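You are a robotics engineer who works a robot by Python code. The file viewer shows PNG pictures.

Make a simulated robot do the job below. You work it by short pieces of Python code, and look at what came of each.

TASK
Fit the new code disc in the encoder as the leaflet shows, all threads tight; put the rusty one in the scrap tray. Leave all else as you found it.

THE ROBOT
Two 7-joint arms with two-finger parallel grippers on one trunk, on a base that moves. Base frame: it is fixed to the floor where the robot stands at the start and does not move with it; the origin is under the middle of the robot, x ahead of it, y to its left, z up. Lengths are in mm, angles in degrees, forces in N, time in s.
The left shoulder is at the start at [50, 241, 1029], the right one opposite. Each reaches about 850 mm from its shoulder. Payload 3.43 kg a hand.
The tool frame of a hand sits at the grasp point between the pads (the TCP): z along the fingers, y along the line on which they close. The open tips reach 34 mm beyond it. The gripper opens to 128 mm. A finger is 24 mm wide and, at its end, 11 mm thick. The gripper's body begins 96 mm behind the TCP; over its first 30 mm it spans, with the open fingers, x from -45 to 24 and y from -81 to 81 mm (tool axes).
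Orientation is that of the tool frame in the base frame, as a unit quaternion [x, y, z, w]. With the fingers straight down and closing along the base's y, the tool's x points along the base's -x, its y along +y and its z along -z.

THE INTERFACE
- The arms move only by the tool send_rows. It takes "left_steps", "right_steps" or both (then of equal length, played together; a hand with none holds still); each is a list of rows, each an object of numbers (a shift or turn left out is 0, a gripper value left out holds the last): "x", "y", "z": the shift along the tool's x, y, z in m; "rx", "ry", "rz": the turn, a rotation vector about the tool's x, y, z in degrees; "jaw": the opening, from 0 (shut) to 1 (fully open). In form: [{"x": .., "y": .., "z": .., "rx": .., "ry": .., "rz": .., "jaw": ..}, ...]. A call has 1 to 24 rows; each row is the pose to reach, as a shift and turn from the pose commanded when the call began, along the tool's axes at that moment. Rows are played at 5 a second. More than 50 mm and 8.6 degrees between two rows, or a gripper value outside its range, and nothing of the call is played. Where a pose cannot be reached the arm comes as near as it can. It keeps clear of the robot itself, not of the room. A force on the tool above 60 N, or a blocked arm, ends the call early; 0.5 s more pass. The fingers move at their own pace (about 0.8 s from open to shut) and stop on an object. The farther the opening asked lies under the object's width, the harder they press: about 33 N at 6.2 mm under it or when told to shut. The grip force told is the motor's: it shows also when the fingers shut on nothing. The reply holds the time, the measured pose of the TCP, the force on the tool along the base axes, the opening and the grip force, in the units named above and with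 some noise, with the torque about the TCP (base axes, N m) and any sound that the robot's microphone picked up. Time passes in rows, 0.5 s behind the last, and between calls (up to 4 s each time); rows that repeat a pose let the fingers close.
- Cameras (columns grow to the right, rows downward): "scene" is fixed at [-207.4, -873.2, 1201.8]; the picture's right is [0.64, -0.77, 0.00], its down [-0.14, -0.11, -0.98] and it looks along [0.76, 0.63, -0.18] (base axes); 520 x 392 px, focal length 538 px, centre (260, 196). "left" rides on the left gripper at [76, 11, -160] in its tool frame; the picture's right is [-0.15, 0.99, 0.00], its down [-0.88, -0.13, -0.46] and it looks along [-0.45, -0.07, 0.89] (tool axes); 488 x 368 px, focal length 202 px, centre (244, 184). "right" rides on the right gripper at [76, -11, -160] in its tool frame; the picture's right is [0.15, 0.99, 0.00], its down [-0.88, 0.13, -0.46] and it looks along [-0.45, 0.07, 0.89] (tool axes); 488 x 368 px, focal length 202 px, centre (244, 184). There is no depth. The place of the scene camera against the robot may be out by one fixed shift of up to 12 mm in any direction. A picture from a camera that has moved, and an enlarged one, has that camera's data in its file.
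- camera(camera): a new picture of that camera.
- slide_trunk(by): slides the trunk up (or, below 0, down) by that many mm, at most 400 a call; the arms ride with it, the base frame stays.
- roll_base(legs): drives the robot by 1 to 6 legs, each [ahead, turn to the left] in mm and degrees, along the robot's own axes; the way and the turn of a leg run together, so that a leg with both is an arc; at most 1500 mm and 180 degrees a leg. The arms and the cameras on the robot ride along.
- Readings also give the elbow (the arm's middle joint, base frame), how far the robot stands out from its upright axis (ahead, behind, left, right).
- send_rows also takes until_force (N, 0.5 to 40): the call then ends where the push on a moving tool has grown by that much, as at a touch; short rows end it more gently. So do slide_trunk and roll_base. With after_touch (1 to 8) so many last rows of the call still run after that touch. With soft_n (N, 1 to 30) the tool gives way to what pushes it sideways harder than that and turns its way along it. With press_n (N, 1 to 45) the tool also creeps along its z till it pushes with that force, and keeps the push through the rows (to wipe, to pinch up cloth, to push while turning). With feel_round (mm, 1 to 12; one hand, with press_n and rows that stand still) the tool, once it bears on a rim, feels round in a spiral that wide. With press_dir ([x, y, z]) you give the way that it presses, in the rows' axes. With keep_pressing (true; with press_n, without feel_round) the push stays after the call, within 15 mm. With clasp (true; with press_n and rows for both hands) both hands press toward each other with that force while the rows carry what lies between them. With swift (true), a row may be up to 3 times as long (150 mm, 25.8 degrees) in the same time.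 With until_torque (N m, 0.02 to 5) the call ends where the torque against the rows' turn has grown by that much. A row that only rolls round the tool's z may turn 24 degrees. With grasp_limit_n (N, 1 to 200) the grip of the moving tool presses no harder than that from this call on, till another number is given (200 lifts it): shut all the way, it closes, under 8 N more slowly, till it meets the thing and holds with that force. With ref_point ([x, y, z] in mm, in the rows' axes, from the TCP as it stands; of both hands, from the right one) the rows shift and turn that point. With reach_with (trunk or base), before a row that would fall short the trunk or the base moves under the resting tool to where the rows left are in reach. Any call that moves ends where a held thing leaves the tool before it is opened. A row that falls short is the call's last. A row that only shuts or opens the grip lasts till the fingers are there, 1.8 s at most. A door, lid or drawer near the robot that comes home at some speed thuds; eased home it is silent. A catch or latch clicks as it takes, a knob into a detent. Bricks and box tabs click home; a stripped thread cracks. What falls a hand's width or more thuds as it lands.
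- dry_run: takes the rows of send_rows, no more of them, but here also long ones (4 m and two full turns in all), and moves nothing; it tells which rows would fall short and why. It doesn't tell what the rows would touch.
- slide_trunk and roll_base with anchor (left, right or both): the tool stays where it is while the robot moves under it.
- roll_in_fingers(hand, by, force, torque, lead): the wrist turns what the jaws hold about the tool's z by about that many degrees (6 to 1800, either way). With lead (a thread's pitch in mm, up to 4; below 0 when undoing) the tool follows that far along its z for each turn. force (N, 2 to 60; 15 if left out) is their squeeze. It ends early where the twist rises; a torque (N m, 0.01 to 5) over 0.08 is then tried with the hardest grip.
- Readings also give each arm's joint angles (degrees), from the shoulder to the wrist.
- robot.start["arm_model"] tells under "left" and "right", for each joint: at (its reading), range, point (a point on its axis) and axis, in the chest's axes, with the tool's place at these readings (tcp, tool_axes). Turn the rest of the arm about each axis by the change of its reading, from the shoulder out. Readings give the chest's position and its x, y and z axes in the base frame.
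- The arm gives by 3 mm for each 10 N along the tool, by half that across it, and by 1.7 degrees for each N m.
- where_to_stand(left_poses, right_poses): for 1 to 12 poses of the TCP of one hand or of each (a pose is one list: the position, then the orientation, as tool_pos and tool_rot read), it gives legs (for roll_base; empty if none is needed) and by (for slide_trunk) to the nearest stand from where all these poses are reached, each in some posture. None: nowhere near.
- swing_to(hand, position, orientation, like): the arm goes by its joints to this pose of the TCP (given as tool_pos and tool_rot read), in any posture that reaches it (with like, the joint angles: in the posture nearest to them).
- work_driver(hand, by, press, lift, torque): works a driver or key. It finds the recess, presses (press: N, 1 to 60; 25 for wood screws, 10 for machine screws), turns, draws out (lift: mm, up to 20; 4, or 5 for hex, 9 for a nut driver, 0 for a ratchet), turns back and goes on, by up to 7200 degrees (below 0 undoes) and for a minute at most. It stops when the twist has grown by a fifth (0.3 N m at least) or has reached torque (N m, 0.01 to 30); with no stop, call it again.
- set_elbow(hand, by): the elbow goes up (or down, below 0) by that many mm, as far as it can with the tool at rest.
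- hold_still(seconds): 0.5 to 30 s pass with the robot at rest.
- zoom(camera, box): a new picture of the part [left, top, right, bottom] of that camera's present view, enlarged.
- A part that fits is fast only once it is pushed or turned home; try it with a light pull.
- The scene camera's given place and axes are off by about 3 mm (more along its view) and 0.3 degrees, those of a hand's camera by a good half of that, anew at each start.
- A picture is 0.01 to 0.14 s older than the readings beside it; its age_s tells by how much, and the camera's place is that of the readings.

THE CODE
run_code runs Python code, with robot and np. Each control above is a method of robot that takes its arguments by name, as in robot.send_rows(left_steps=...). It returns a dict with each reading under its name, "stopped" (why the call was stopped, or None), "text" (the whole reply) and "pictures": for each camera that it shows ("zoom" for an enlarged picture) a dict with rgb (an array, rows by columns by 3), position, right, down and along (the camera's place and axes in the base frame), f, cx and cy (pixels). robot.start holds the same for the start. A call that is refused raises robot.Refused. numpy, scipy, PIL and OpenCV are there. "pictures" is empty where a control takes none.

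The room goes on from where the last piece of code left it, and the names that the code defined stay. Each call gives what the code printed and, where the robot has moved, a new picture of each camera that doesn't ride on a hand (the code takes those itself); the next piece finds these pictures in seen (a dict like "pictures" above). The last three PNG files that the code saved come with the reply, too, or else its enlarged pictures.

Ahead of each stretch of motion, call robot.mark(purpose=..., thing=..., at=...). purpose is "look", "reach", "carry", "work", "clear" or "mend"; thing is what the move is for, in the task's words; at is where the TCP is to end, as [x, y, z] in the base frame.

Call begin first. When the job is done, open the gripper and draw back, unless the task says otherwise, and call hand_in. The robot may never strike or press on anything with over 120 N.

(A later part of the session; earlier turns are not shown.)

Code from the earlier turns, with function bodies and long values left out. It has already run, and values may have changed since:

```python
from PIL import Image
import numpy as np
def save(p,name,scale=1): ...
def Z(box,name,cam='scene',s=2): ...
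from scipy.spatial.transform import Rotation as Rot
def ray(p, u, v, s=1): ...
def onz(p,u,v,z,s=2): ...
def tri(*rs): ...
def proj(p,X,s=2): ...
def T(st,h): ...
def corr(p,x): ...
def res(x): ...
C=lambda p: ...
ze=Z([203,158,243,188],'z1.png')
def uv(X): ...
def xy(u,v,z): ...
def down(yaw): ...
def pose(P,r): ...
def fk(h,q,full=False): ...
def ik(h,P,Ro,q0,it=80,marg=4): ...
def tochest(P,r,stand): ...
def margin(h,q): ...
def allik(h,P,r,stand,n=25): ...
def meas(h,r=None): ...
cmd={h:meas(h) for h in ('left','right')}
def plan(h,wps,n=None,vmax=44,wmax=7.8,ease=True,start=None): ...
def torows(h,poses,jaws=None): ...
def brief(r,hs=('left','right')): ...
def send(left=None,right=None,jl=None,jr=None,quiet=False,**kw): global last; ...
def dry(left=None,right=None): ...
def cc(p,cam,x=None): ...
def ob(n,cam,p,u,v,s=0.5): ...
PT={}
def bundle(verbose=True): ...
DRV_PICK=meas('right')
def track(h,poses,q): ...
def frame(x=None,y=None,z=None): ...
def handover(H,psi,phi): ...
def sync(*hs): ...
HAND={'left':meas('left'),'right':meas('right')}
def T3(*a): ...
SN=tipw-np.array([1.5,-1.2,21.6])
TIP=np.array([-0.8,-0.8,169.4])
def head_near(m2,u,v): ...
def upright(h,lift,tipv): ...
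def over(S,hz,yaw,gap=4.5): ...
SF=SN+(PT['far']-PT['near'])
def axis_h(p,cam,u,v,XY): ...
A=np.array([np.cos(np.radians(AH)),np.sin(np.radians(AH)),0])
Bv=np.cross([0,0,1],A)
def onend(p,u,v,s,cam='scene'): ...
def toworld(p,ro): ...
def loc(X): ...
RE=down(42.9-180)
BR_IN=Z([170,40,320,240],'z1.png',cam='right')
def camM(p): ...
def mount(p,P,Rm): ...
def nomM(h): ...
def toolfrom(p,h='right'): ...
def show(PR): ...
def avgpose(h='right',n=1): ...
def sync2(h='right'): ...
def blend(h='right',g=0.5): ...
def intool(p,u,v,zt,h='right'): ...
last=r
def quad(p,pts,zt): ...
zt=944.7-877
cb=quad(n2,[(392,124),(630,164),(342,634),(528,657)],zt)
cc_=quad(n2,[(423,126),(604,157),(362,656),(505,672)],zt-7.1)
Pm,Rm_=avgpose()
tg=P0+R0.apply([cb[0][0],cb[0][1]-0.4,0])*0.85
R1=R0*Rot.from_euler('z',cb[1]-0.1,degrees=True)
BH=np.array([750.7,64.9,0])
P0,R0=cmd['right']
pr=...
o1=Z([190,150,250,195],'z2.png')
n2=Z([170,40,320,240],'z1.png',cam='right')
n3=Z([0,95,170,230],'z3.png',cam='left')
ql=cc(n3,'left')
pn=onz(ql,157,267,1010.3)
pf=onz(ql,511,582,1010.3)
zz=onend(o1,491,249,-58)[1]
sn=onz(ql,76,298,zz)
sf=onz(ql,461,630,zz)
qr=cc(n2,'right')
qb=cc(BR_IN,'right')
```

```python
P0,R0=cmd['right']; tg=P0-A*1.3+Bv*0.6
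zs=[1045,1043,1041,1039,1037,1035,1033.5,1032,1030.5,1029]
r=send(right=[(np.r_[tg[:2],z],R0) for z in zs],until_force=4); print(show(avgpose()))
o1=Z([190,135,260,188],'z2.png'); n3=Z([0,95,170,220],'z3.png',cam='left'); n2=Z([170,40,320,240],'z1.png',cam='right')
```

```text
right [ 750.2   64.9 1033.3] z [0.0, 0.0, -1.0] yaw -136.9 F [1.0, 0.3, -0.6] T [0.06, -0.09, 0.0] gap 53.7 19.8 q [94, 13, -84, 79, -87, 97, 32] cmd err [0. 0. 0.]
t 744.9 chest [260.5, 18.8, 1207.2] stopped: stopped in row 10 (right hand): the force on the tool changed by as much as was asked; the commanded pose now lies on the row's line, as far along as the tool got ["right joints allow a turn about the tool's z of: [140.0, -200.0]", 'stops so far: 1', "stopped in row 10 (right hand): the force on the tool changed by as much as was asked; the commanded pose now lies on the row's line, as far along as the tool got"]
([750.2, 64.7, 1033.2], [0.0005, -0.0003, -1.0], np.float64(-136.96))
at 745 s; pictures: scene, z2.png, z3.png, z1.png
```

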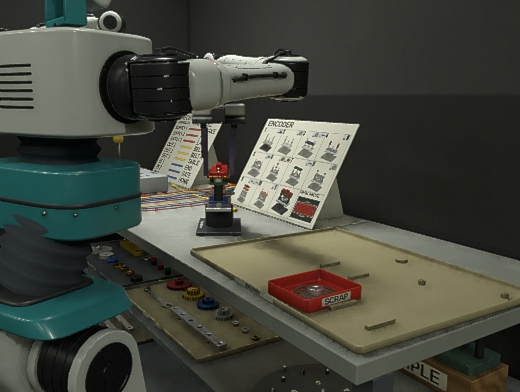

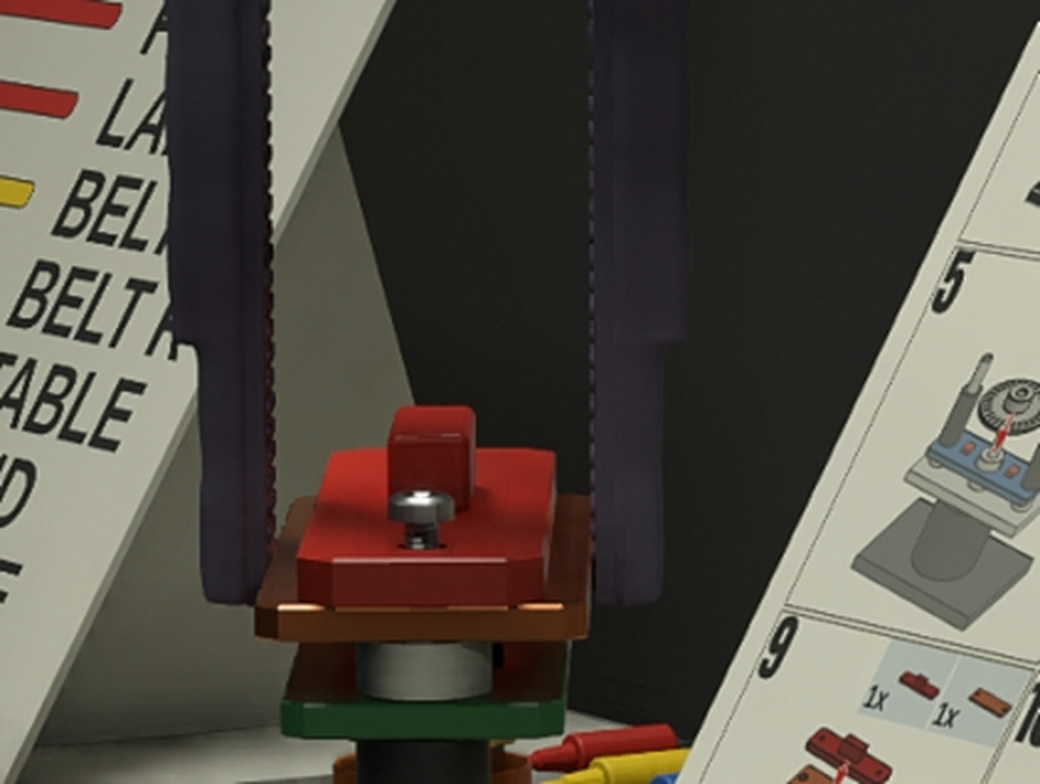

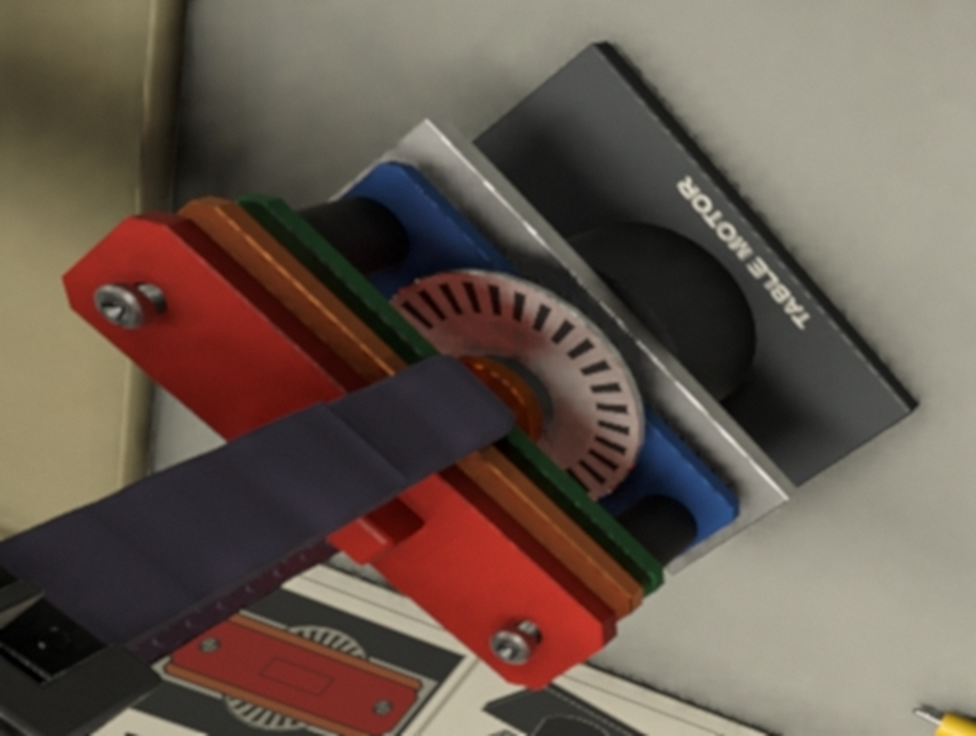

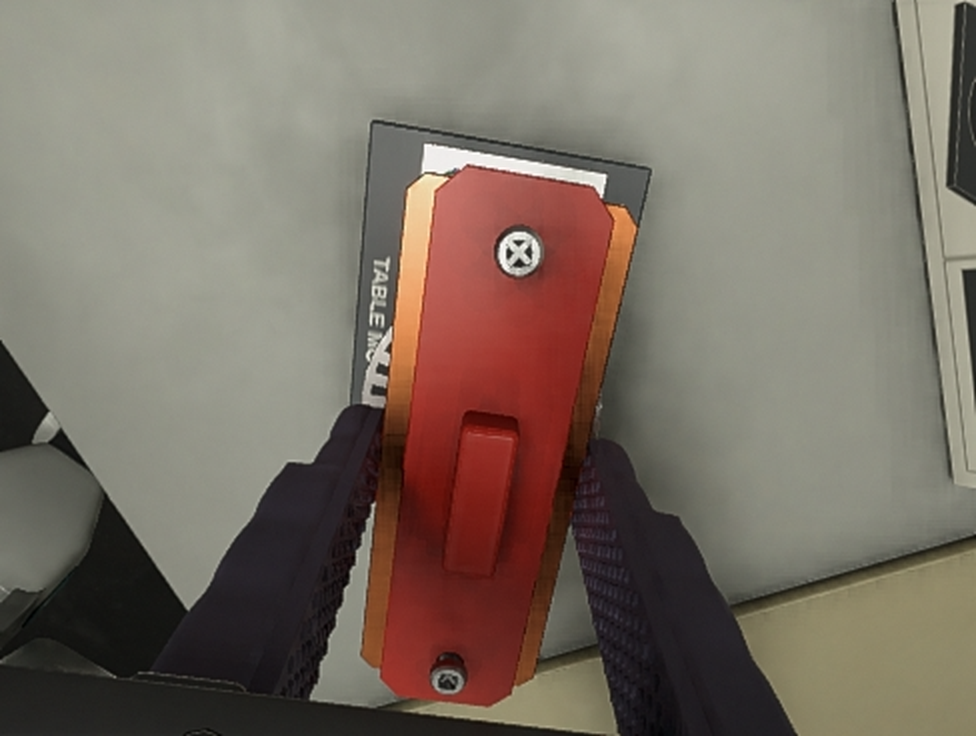

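```python
P0,R0=cmd['right']
Ph,Rh_=HAND['right']; WAIT=(Ph-Rh_.apply([0,0,115]),Rh_)
pr=plan('right',[(P0+[0,0,45],R0),(np.array([735,-20,1130.]),down(-165)*Rot.from_euler('y',-8,degrees=True)),WAIT],vmax=45)
print(len(pr)); dry(right=pr)
back=[(np.array([645,-330,1090.]),down(-190)*Rot.from_euler('y',-12,degrees=True)),(DRV_PICK[0]+[0,0,70],down(-112)),DRV_PICK]
dry(right=pr[3::4]+[WAIT,HAND['right']]+back)
o=track('right',pr+plan('right',[HAND['right']],start=WAIT)+plan('right',back,start=HAND['right']),last['right_joint angles']); print([(np.round(a[0]).astype(int).tolist(),round(a[1],1)) for a in o[::4]])
```

```text
18
every row is in reach
every row is in reach
[([95, 13, -84, 79, -86, 98, 32], np.float64(0.0)), ([102, 21, -80, 80, -76, 110, 51], np.float64(0.0)), ([103, 34, -76, 80, -62, 113, 74], np.float64(0.0)), ([104, 49, -73, 82, -48, 111, 98], np.float64(0.0)), ([106, 62, -72, 88, -39, 102, 123], np.float64(0.0)), ([99, 64, -75, 105, -43, 84, 127], np.float64(0.0)), ([98, 66, -76, 103, -46, 96, 110], np.float64(0.0)), ([98, 74, -77, 104, -61, 114, 73], np.float64(0.0)), ([109, 87, -93, 108, -78, 114, 27], np.float64(0.0)), ([107, 98, -95, 102, -90, 107, -27], np.float64(0.0)), ([103, 104, -104, 98, -93, 90, -65], np.float64(0.0))]
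at 745 s; pictures: scene
```

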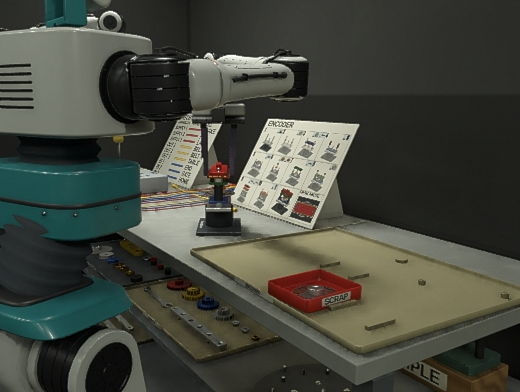

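```python
robot.mark(purpose='clear',thing='brown plate with cover',at=[float(a) for a in WAIT[0]])
r=send(right=[(P0,R0)]+pr,jr=[66]*4+list(np.linspace(66,52,len(pr)-3)))
sync('left'); sync2('left')
t1=over(SN,1023.3,5,9)
robot.mark(purpose='carry',thing='screwdriver',at=[float(a) for a in t1[0]])
pl=plan('left',[(np.array([660,240,1205.]),down(15)),(t1[0]+[-4,22,18],down(6)),t1],vmax=42)
dry(left=pl)
r=send(left=pl)
m1=Z([215,105,275,150],'z1.png',cam='left'); m2=Z([190,135,260,188],'z2.png'); m4=Z([175,65,235,115],'z3.png',cam='right')
```

```text
right [ 687.5 -158.2 1251.5] z [-0.245, 0.662, -0.708] yaw 109.7 F [-0.5, 0.7, -0.1] T [0.01, -0.04, 0.01] gap 52.7 0.0 q [120, 64, -91, 89, -34, 97, 120] cmd err [-0.5 -1.1  0.4]
t 749.5 chest [259.4, 17.9, 1207.3] stopped: None ["right joints allow a turn about the tool's z of: [60.0, -310.0]", 'stops so far: 1']
every row is in reach
left [ 706.7   27.6 1201.9] z [-0.002, -0.004, -1.0] yaw 5.0 F [-0.8, 0.6, -0.6] T [0.0, 0.01, -0.01] gap 29.0 33.0 q [121, -3, -92, 62, 120, -102, 64] cmd err [0.6 1.  0.2]
t 751.9 chest [259.4, 17.9, 1207.0] stopped: None ["left joints allow a turn about the tool's z of: [240.0, -130.0]", 'stops so far: 1']
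at 752 s; pictures: scene, z1.png, z2.png, z3.png
```

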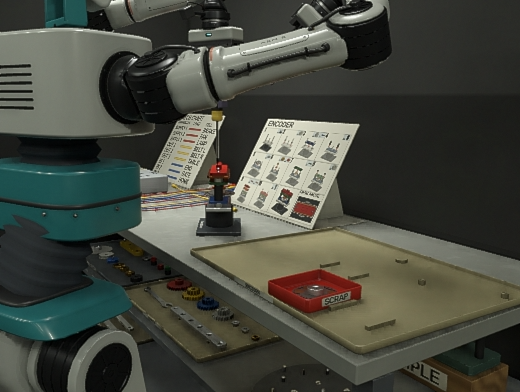

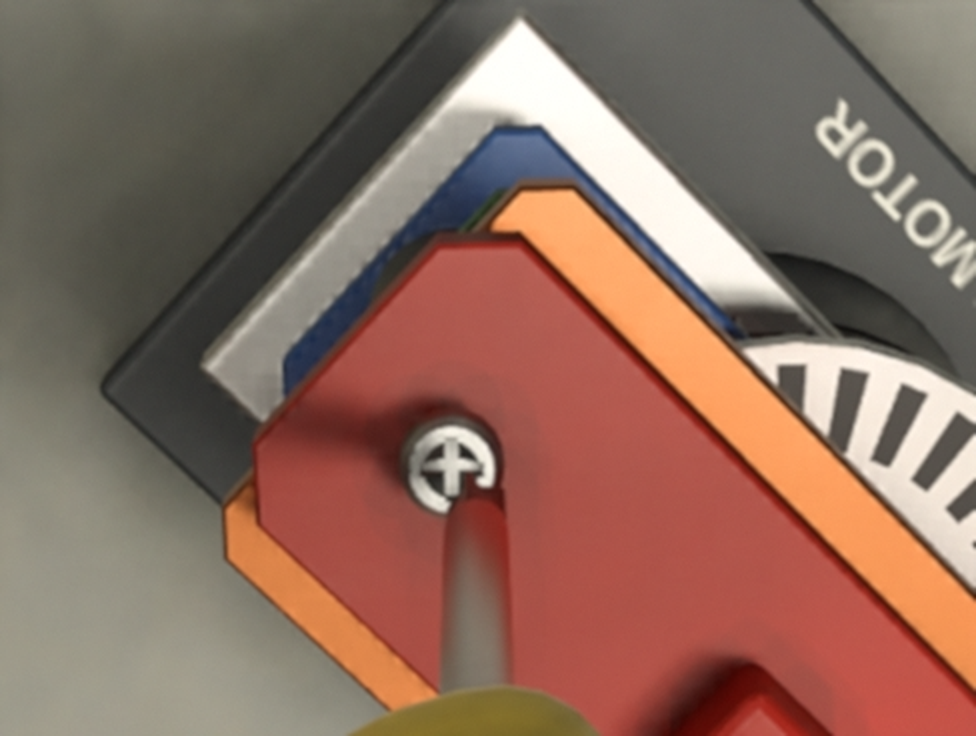

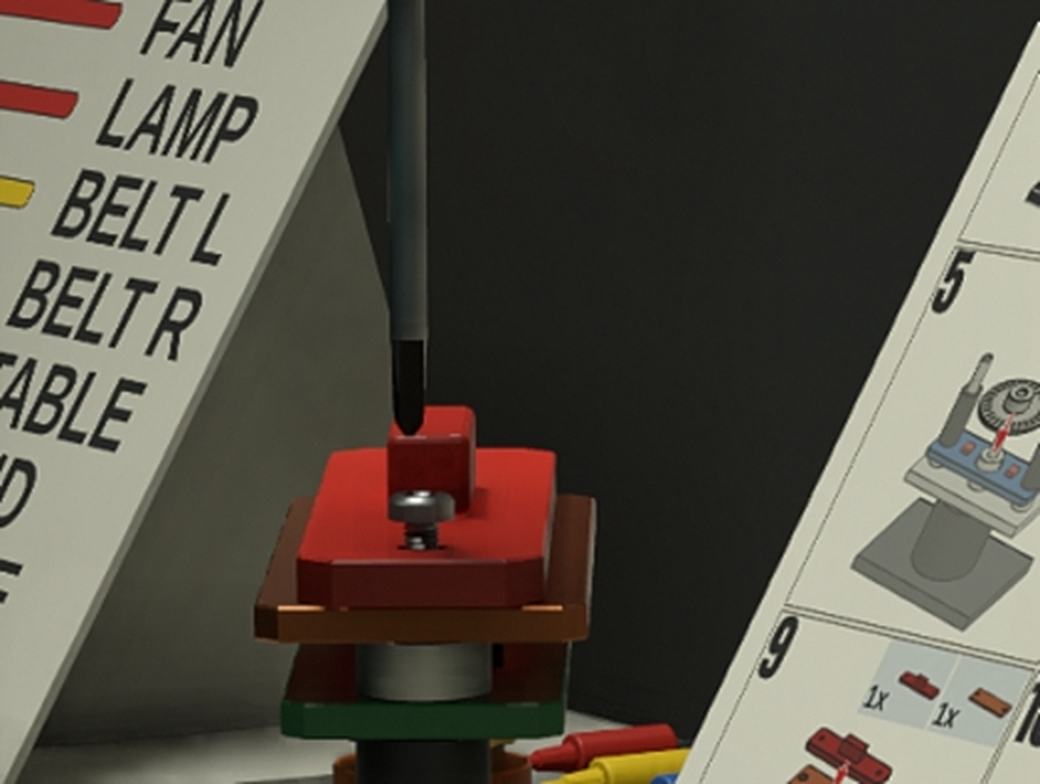

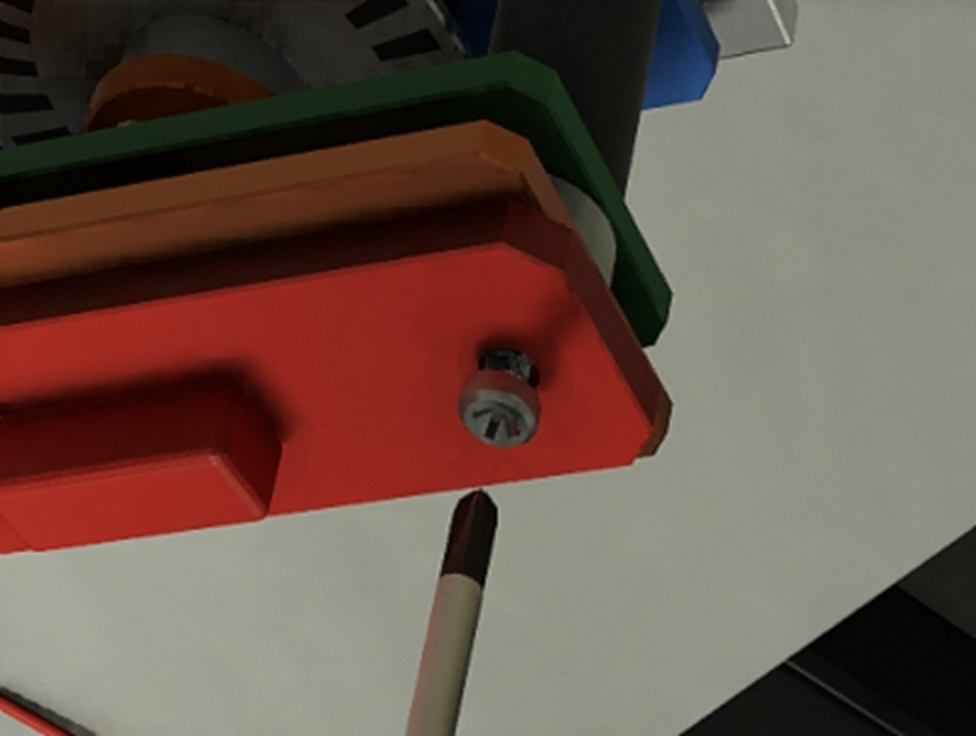

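```python
tip=T3(('right',m4,480,490),('scene',m2,409,434))[0]; scr=T3(('right',m4,497,421),('scene',m2,421,495))[0]; d=tip-scr; print(d)
print(onz(cc(m1,'left'),474,486,tip[2])-onz(cc(m1,'left'),451,467,scr[2]))
P0,R0=cmd['left']; tg=P0-np.r_[d[:2]*0.9,d[2]-5]
robot.mark(purpose='work',thing='near cover screw',at=[float(a) for a in tg-[0,0,10]])
r=send(left=[(tg,R0)])
r=robot.work_driver(hand='left',by=2400,press=10,lift=4,torque=0.8); last=r; brief(r,['left']); sync('left')
m2=Z([190,135,260,188],'z2.png'); m4=Z([175,65,235,115],'z3.png',cam='right')
```

```text
[0.  2.5 9.7]
[-0.2  2.4  9.7]
left [ 706.2   26.5 1196.5] z [-0.002, -0.004, -1.0] yaw 5.0 F [-0.8, -1.1, -1.0] T [0.01, 0.04, -0.01] gap 29.0 33.0 q [121, -3, -92, 62, 119, -101, 64] cmd err [ 0.2  2.2 -0.5]
t 752.5 chest [259.5, 17.8, 1207.0] stopped: None ["left joints allow a turn about the tool's z of: [240.0, -120.0]", 'stops so far: 1']
left [ 708.4   26.2 1192.7] z [0.01, -0.0, -1.0] yaw 179.3 F [-0.6, -0.2, -0.3] T [-0.02, -0.03, 0.03] gap 29.0 33.2 q [110, -4, -75, 63, 102, -110, -118] cmd err [ 2.4  1.9 -4.3]
t 813.0 chest [260.1, 17.6, 1204.9] stopped: None ['stops so far: 1', 'turned: 1001.0']
at 813 s; pictures: scene, z2.png, z3.png
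```

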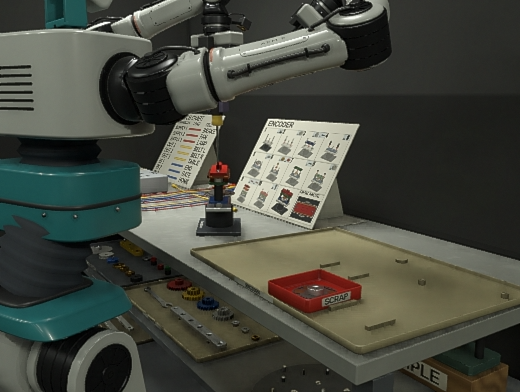

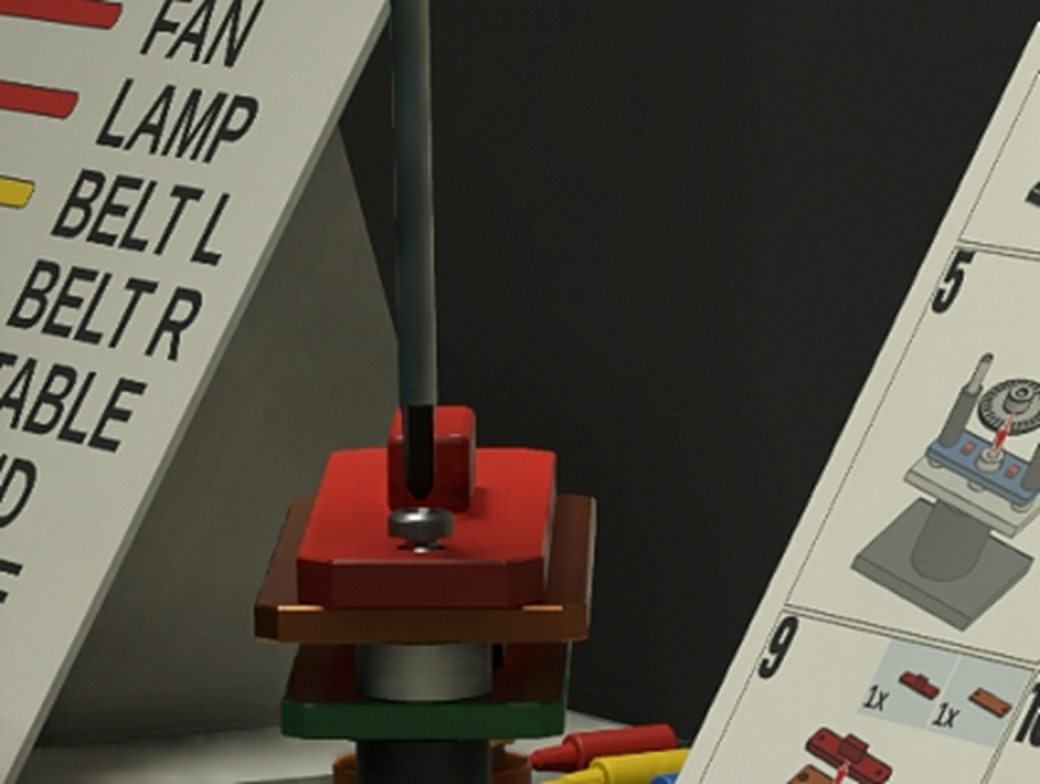

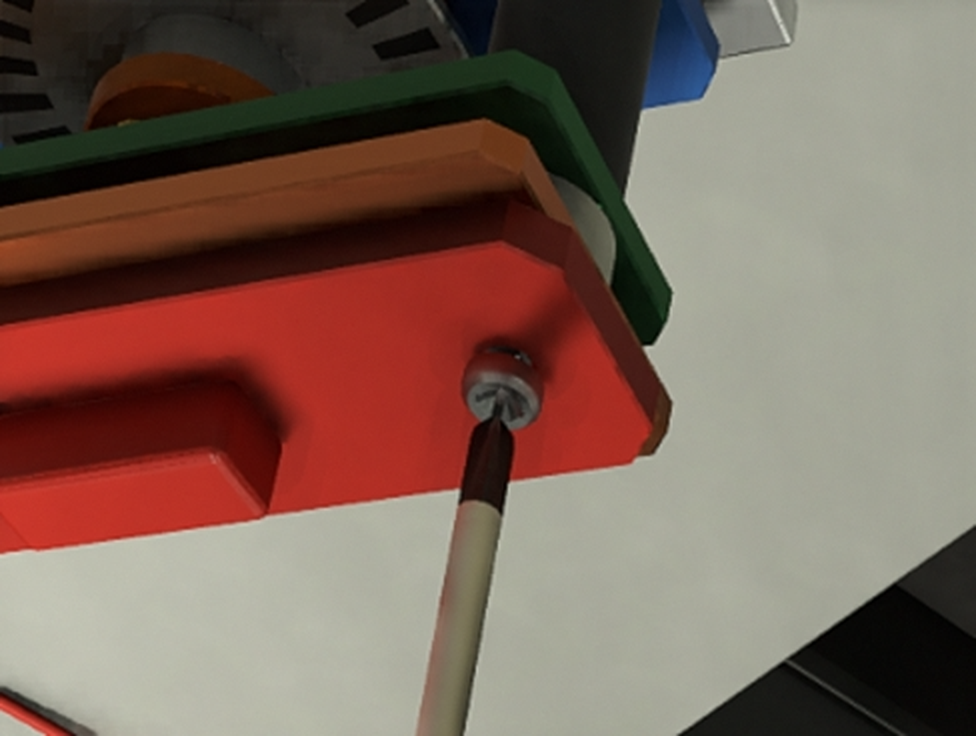

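```python
r=send(left=[upright('left',2.0,TIP)],quiet=True); sync('left')
r=robot.work_driver(hand='left',by=1440,press=10,lift=4,torque=0.8); last=r; brief(r,['left']); sync('left')
m2=Z([190,135,260,188],'z2.png'); m4=Z([175,65,235,115],'z3.png',cam='right')
```

```text
left [ 710.1   25.  1184.6] z [0.016, 0.004, -1.0] yaw -168.3 F [-0.7, 0.5, 0.3] T [0.08, 0.08, -0.01] gap 29.0 33.0 q [111, -3, -77, 64, 103, -109, -105] cmd err [-1.1 -1.4 -9.3]
t 867.6 chest [259.7, 18.6, 1206.9] stopped: the twist has grown ['stops so far: 1', 'turned: 780.0', 'stopped: the twist has grown']
at 868 s; pictures: scene, z2.png, z3.png
```

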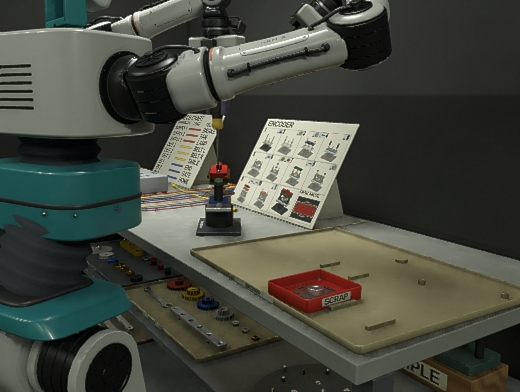

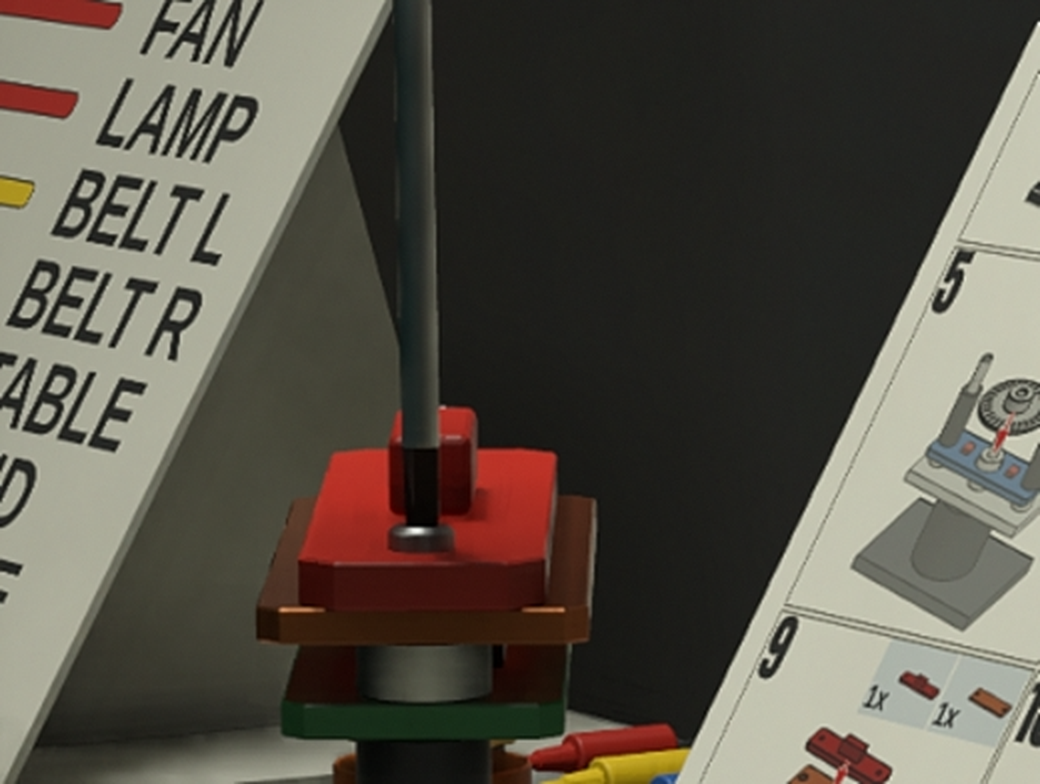

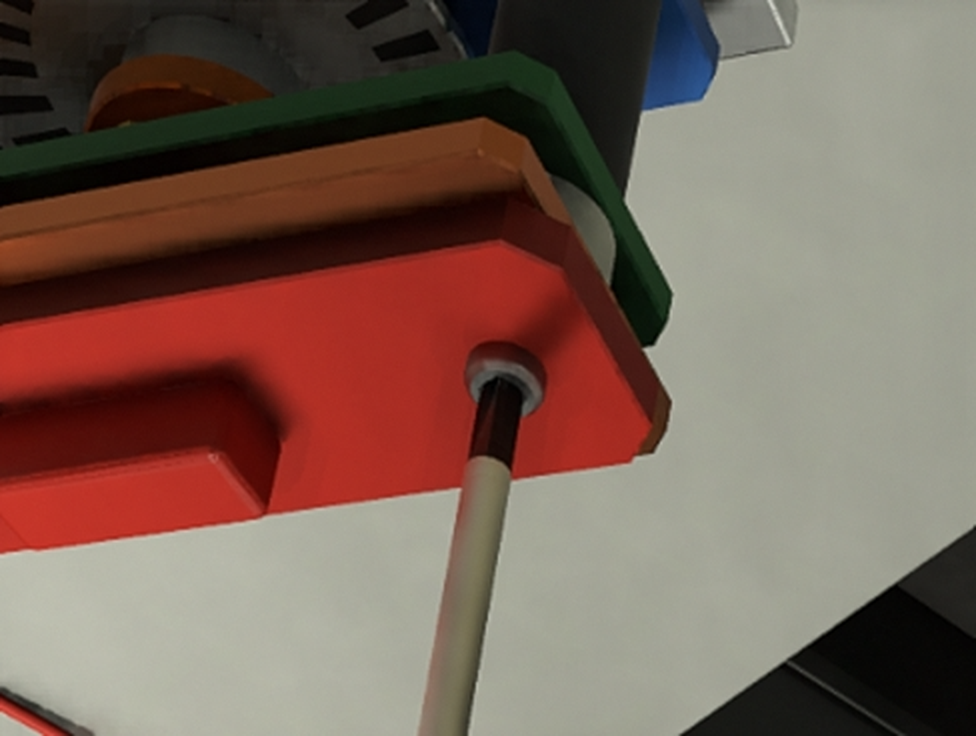

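```python
zn=Z([203,158,243,188],'z1.png')
a=Image.fromarray(ze['rgb']).crop((140,130,340,290)).resize((800,640),Image.LANCZOS); b=Image.fromarray(zn['rgb']).crop((140,130,340,290)).resize((800,640),Image.LANCZOS)
im=Image.new('RGB',(1600,640)); im.paste(a,(0,0)); im.paste(b,(800,0)); im.save('cmp.png')
print(r['text'][-400:])
```

```text
t angles: [119.4, 63.5, -90.6, 88.5, -33.4, 97.5, 119.6]
right_elbow: [517.3, -457.7, 1285.1]
trunk travel left (down, up): [-378.0, 23.0]
robot x, y, heading: [259.7, 21.6, 8.3]
stands out: [543.0, 280.0, 295.0, 568.0]
chest position: [259.7, 18.6, 1206.9]
chest axes: [[0.9893, 0.1456, 0.0], [-0.1456, 0.9893, -0.0001], [0.0, 0.0001, 1.0]]
stops so far: 1
turned: 780.0
stopped: the twist has grown
at 868 s; pictures: z1.png, cmp.png
```

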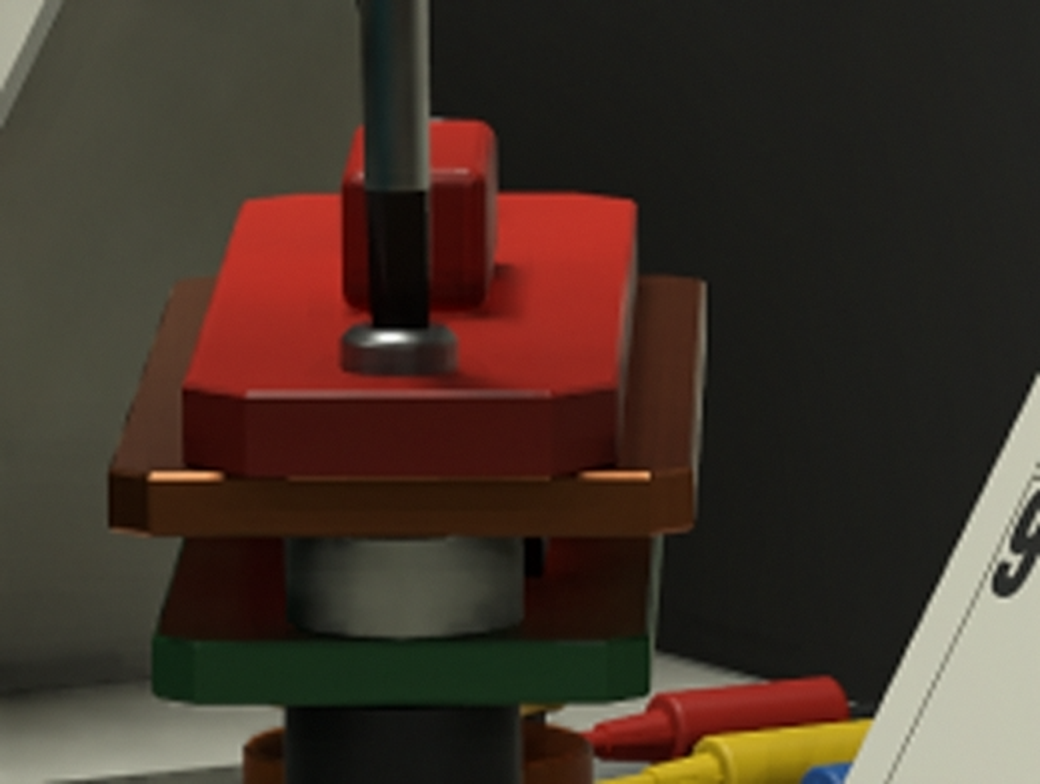

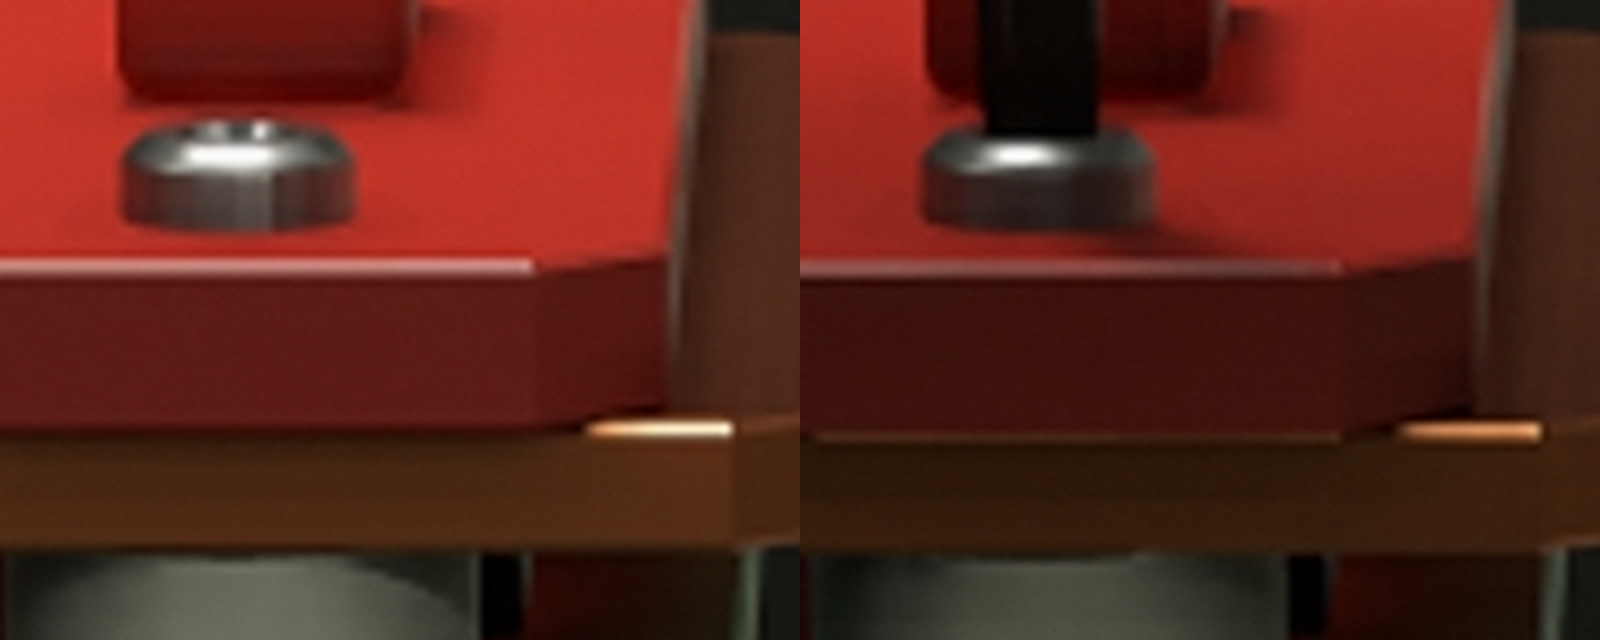

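```python
sync2('left'); P0,R0=cmd['left']
t1=over(SF,1023.2,-95,9)
robot.mark(purpose='work',thing='far cover screw',at=[float(a) for a in t1[0]-[0,0,14]])
pl=plan('left',[(P0+[0,0,12],R0),(P0*0.88+t1[0]*0.12+[0,0,25],down(-156)),(P0*0.12+t1[0]*0.88+[0,0,12],down(-105)),t1],vmax=30)
print([np.round(p[0]+p[1].apply(TIP)).tolist() for p in pl]); dry(left=pl)
r=send(left=pl)
m1=Z([215,105,275,150],'z1.png',cam='left'); m2=Z([190,135,260,188],'z2.png'); m4=Z([135,75,185,115],'z3.png',cam='right')
```

```text
[[711.0, 26.0, 1023.0], [712.0, 28.0, 1035.0], [718.0, 35.0, 1042.0], [726.0, 42.0, 1042.0], [736.0, 51.0, 1042.0], [746.0, 61.0, 1042.0], [756.0, 70.0, 1042.0], [767.0, 80.0, 1042.0], [776.0, 89.0, 1042.0], [785.0, 97.0, 1041.0], [791.0, 103.0, 1035.0], [793.0, 104.0, 1032.0]]
every row is in reach
left [ 792.2  106.2 1201.2] z [0.007, -0.007, -1.0] yaw -95.4 F [0.2, 0.3, -0.4] T [0.02, 0.0, 0.01] gap 29.0 32.8 q [117, -4, -94, 39, 112, -107, -58] cmd err [-1.5  1.  -0.4]
t 870.5 chest [259.9, 19.4, 1204.2] stopped: None ["left joints allow a turn about the tool's z of: [110.0, -240.0]", 'stops so far: 1']
at 871 s; pictures: scene, z1.png, z2.png, z3.png
```

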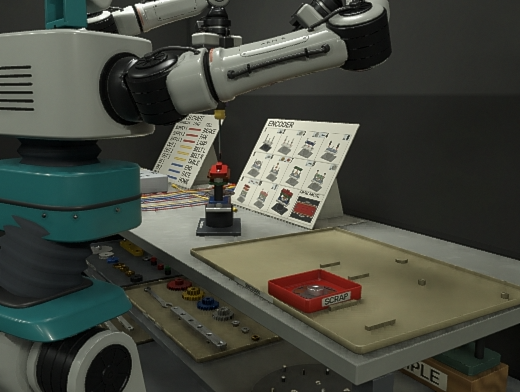

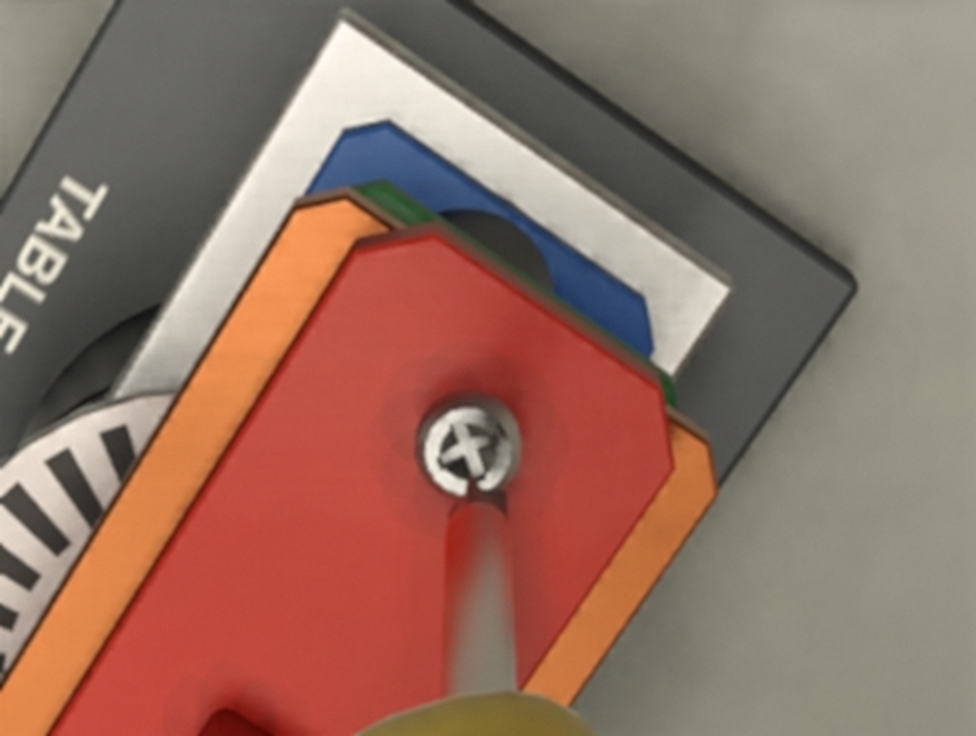

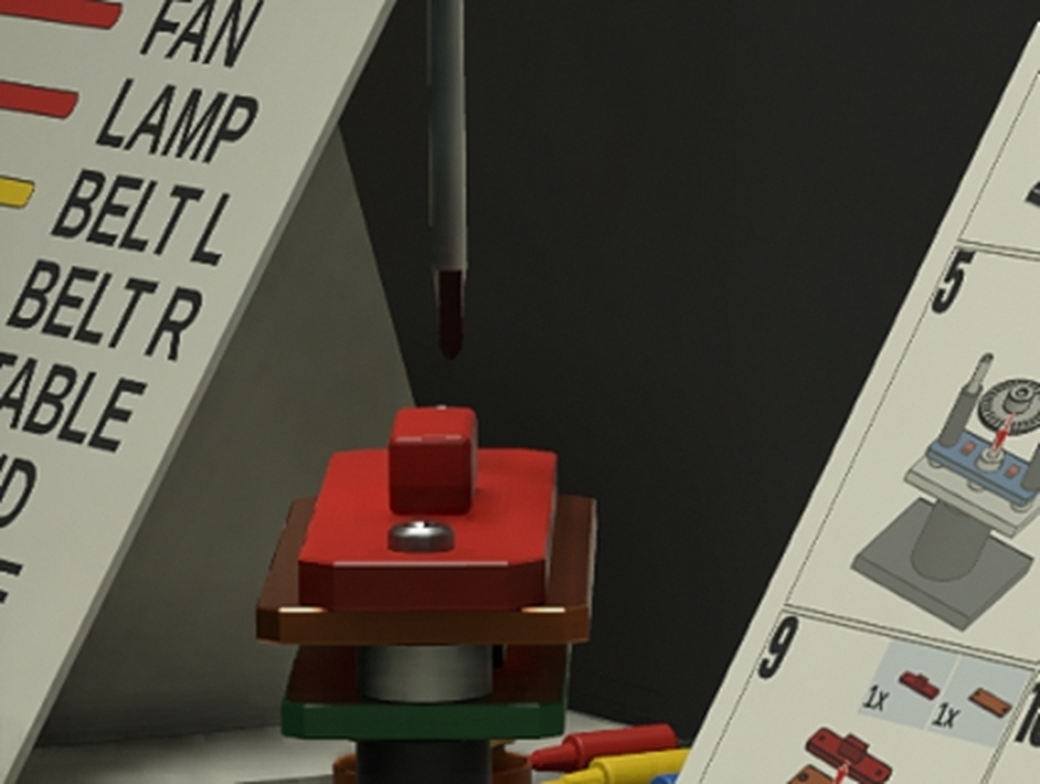

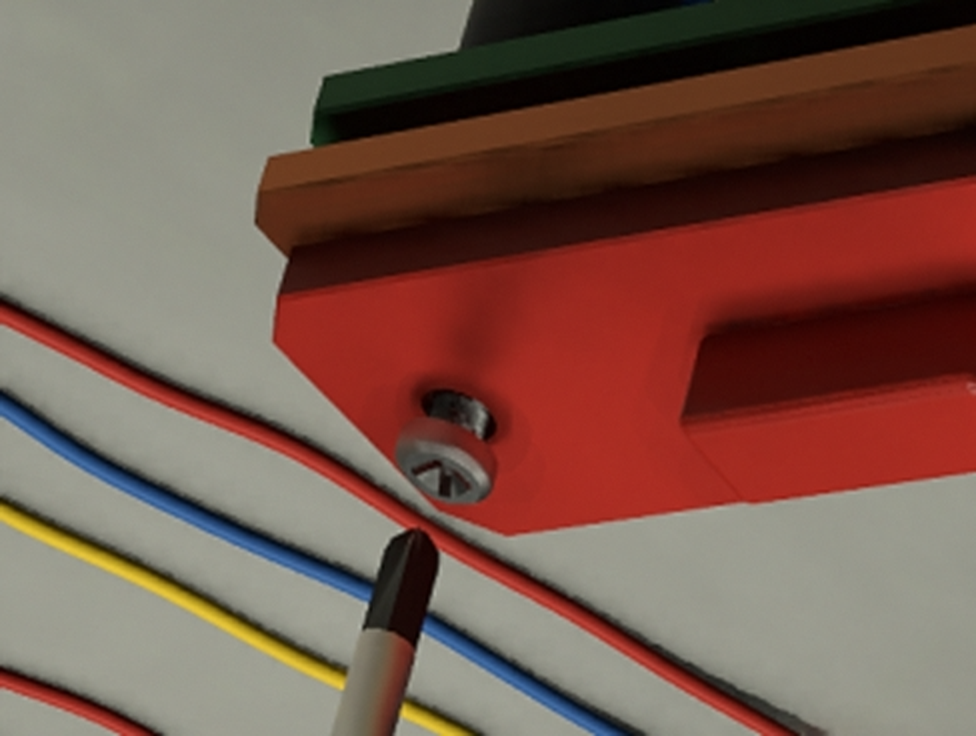

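```python
tip=T3(('right',m4,419,528),('scene',m2,452,359))[0]; scr=T3(('right',m4,441,475),('scene',m2,441,410))[0]; d=tip-scr; print(d)
d2=onz(cc(m1,'left'),478,492,1023.3+d[2])-onz(cc(m1,'left'),468,450,1023.3); print(d2); d=(d+d2)/2
P0,R0=cmd['left']; tg=P0-np.r_[d[:2],d[2]-5]
r=send(left=[(tg,R0)])
r=robot.work_driver(hand='left',by=2400,press=10,lift=4,torque=0.8); last=r; brief(r,['left']); sync('left')
m2=Z([190,135,260,188],'z2.png'); m4=Z([135,75,185,115],'z3.png',cam='right')
```

```text
[ 0.5 -2.3  9.3]
[ 0.4 -2.2  9.3]
left [ 792.9  109.5 1199.3] z [0.003, -0.003, -1.0] yaw -95.4 F [-0.6, -0.3, -0.8] T [0.0, 0.02, 0.03] gap 29.0 33.0 q [116, -3, -93, 40, 111, -106, -58] cmd err [-0.3  2.1  2. ]
t 871.2 chest [260.0, 19.6, 1204.2] stopped: None ["left joints allow a turn about the tool's z of: [110.0, -240.0]", 'stops so far: 1']
left [ 792.8  104.4 1194. ] z [0.026, -0.002, -1.0] yaw -171.8 F [0.0, -0.7, -0.3] T [0.01, -0.02, -0.02] gap 29.0 32.9 q [108, -4, -71, 43, 88, -114, -131] cmd err [-0.4 -3.  -3.3]
t 925.8 chest [260.5, 19.1, 1204.1] stopped: None ['stops so far: 1', 'turned: 555.0']
at 926 s; pictures: scene, z2.png, z3.png
```

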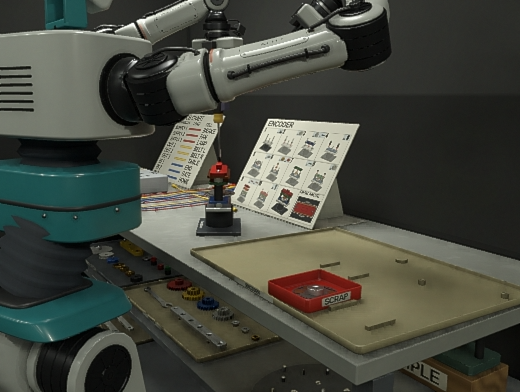

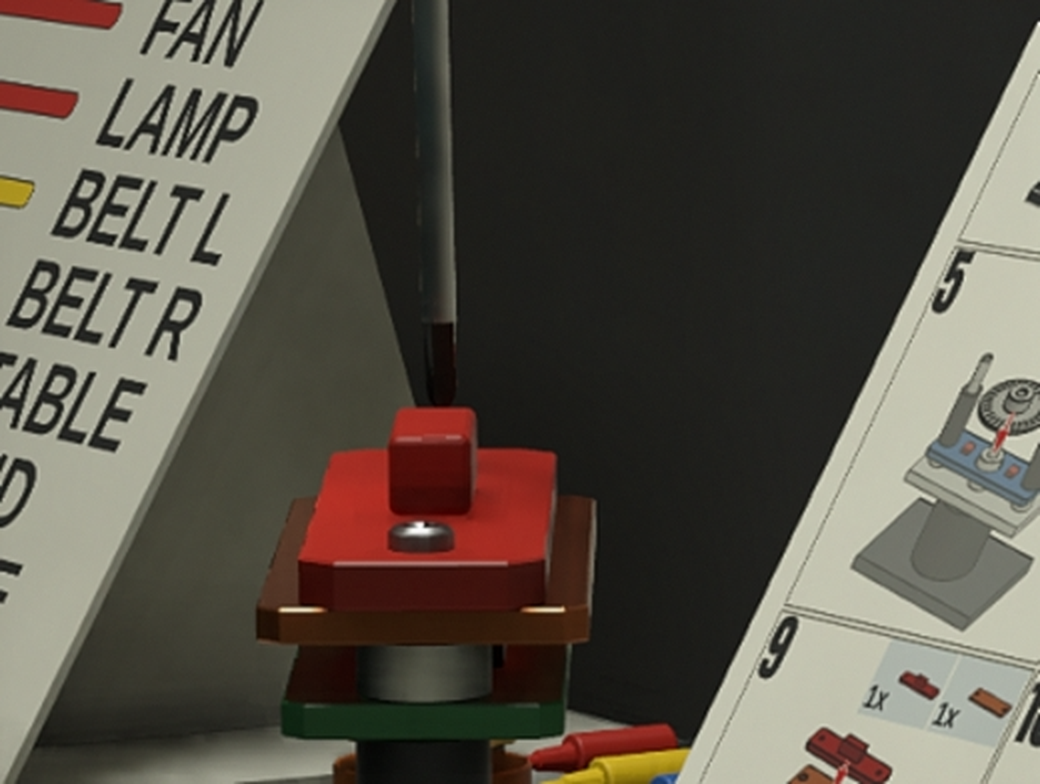

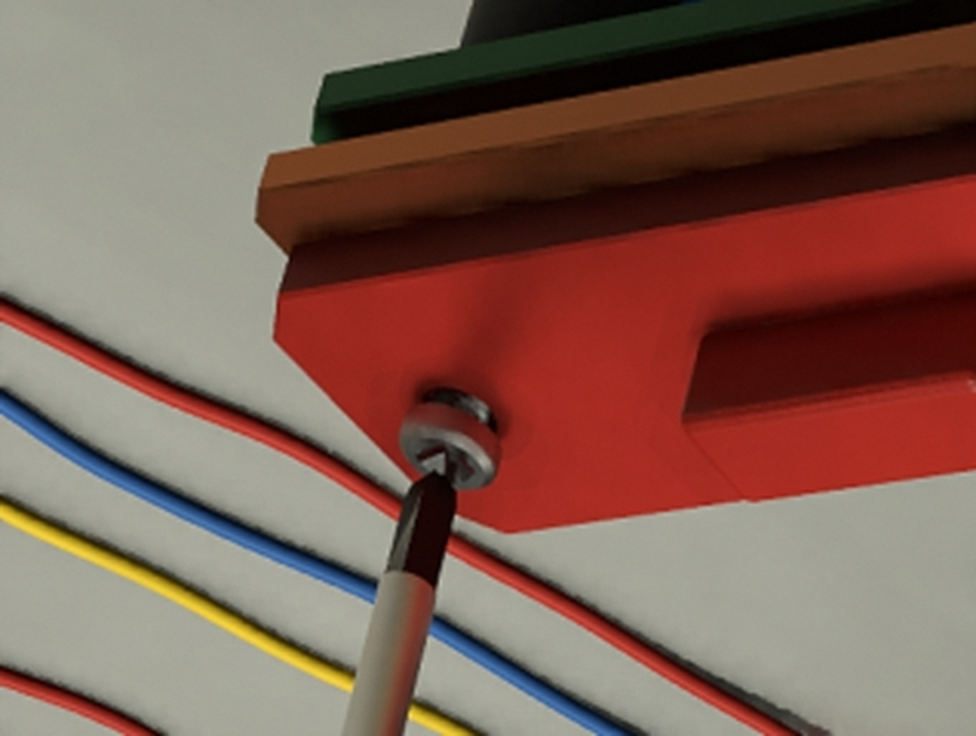

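```python
r=send(left=[upright('left',2.0,TIP)],quiet=True); sync('left')
r=robot.work_driver(hand='left',by=1800,press=10,lift=4,torque=0.8); last=r; brief(r,['left']); sync('left')
m2=Z([190,135,260,188],'z2.png'); m4=Z([135,75,185,115],'z3.png',cam='right')
```

```text
left [ 792.6  103.8 1193.2] z [0.022, -0.001, -1.0] yaw -173.8 F [0.0, 0.1, -1.9] T [0.01, -0.01, 0.01] gap 29.0 33.0 q [106, -4, -68, 43, 86, -115, -133] cmd err [-5.  -0.7 -2.3]
t 984.5 chest [259.5, 18.9, 1206.2] stopped: None ['stops so far: 1', 'turned: 393.0']
at 985 s; pictures: scene, z2.png, z3.png
```

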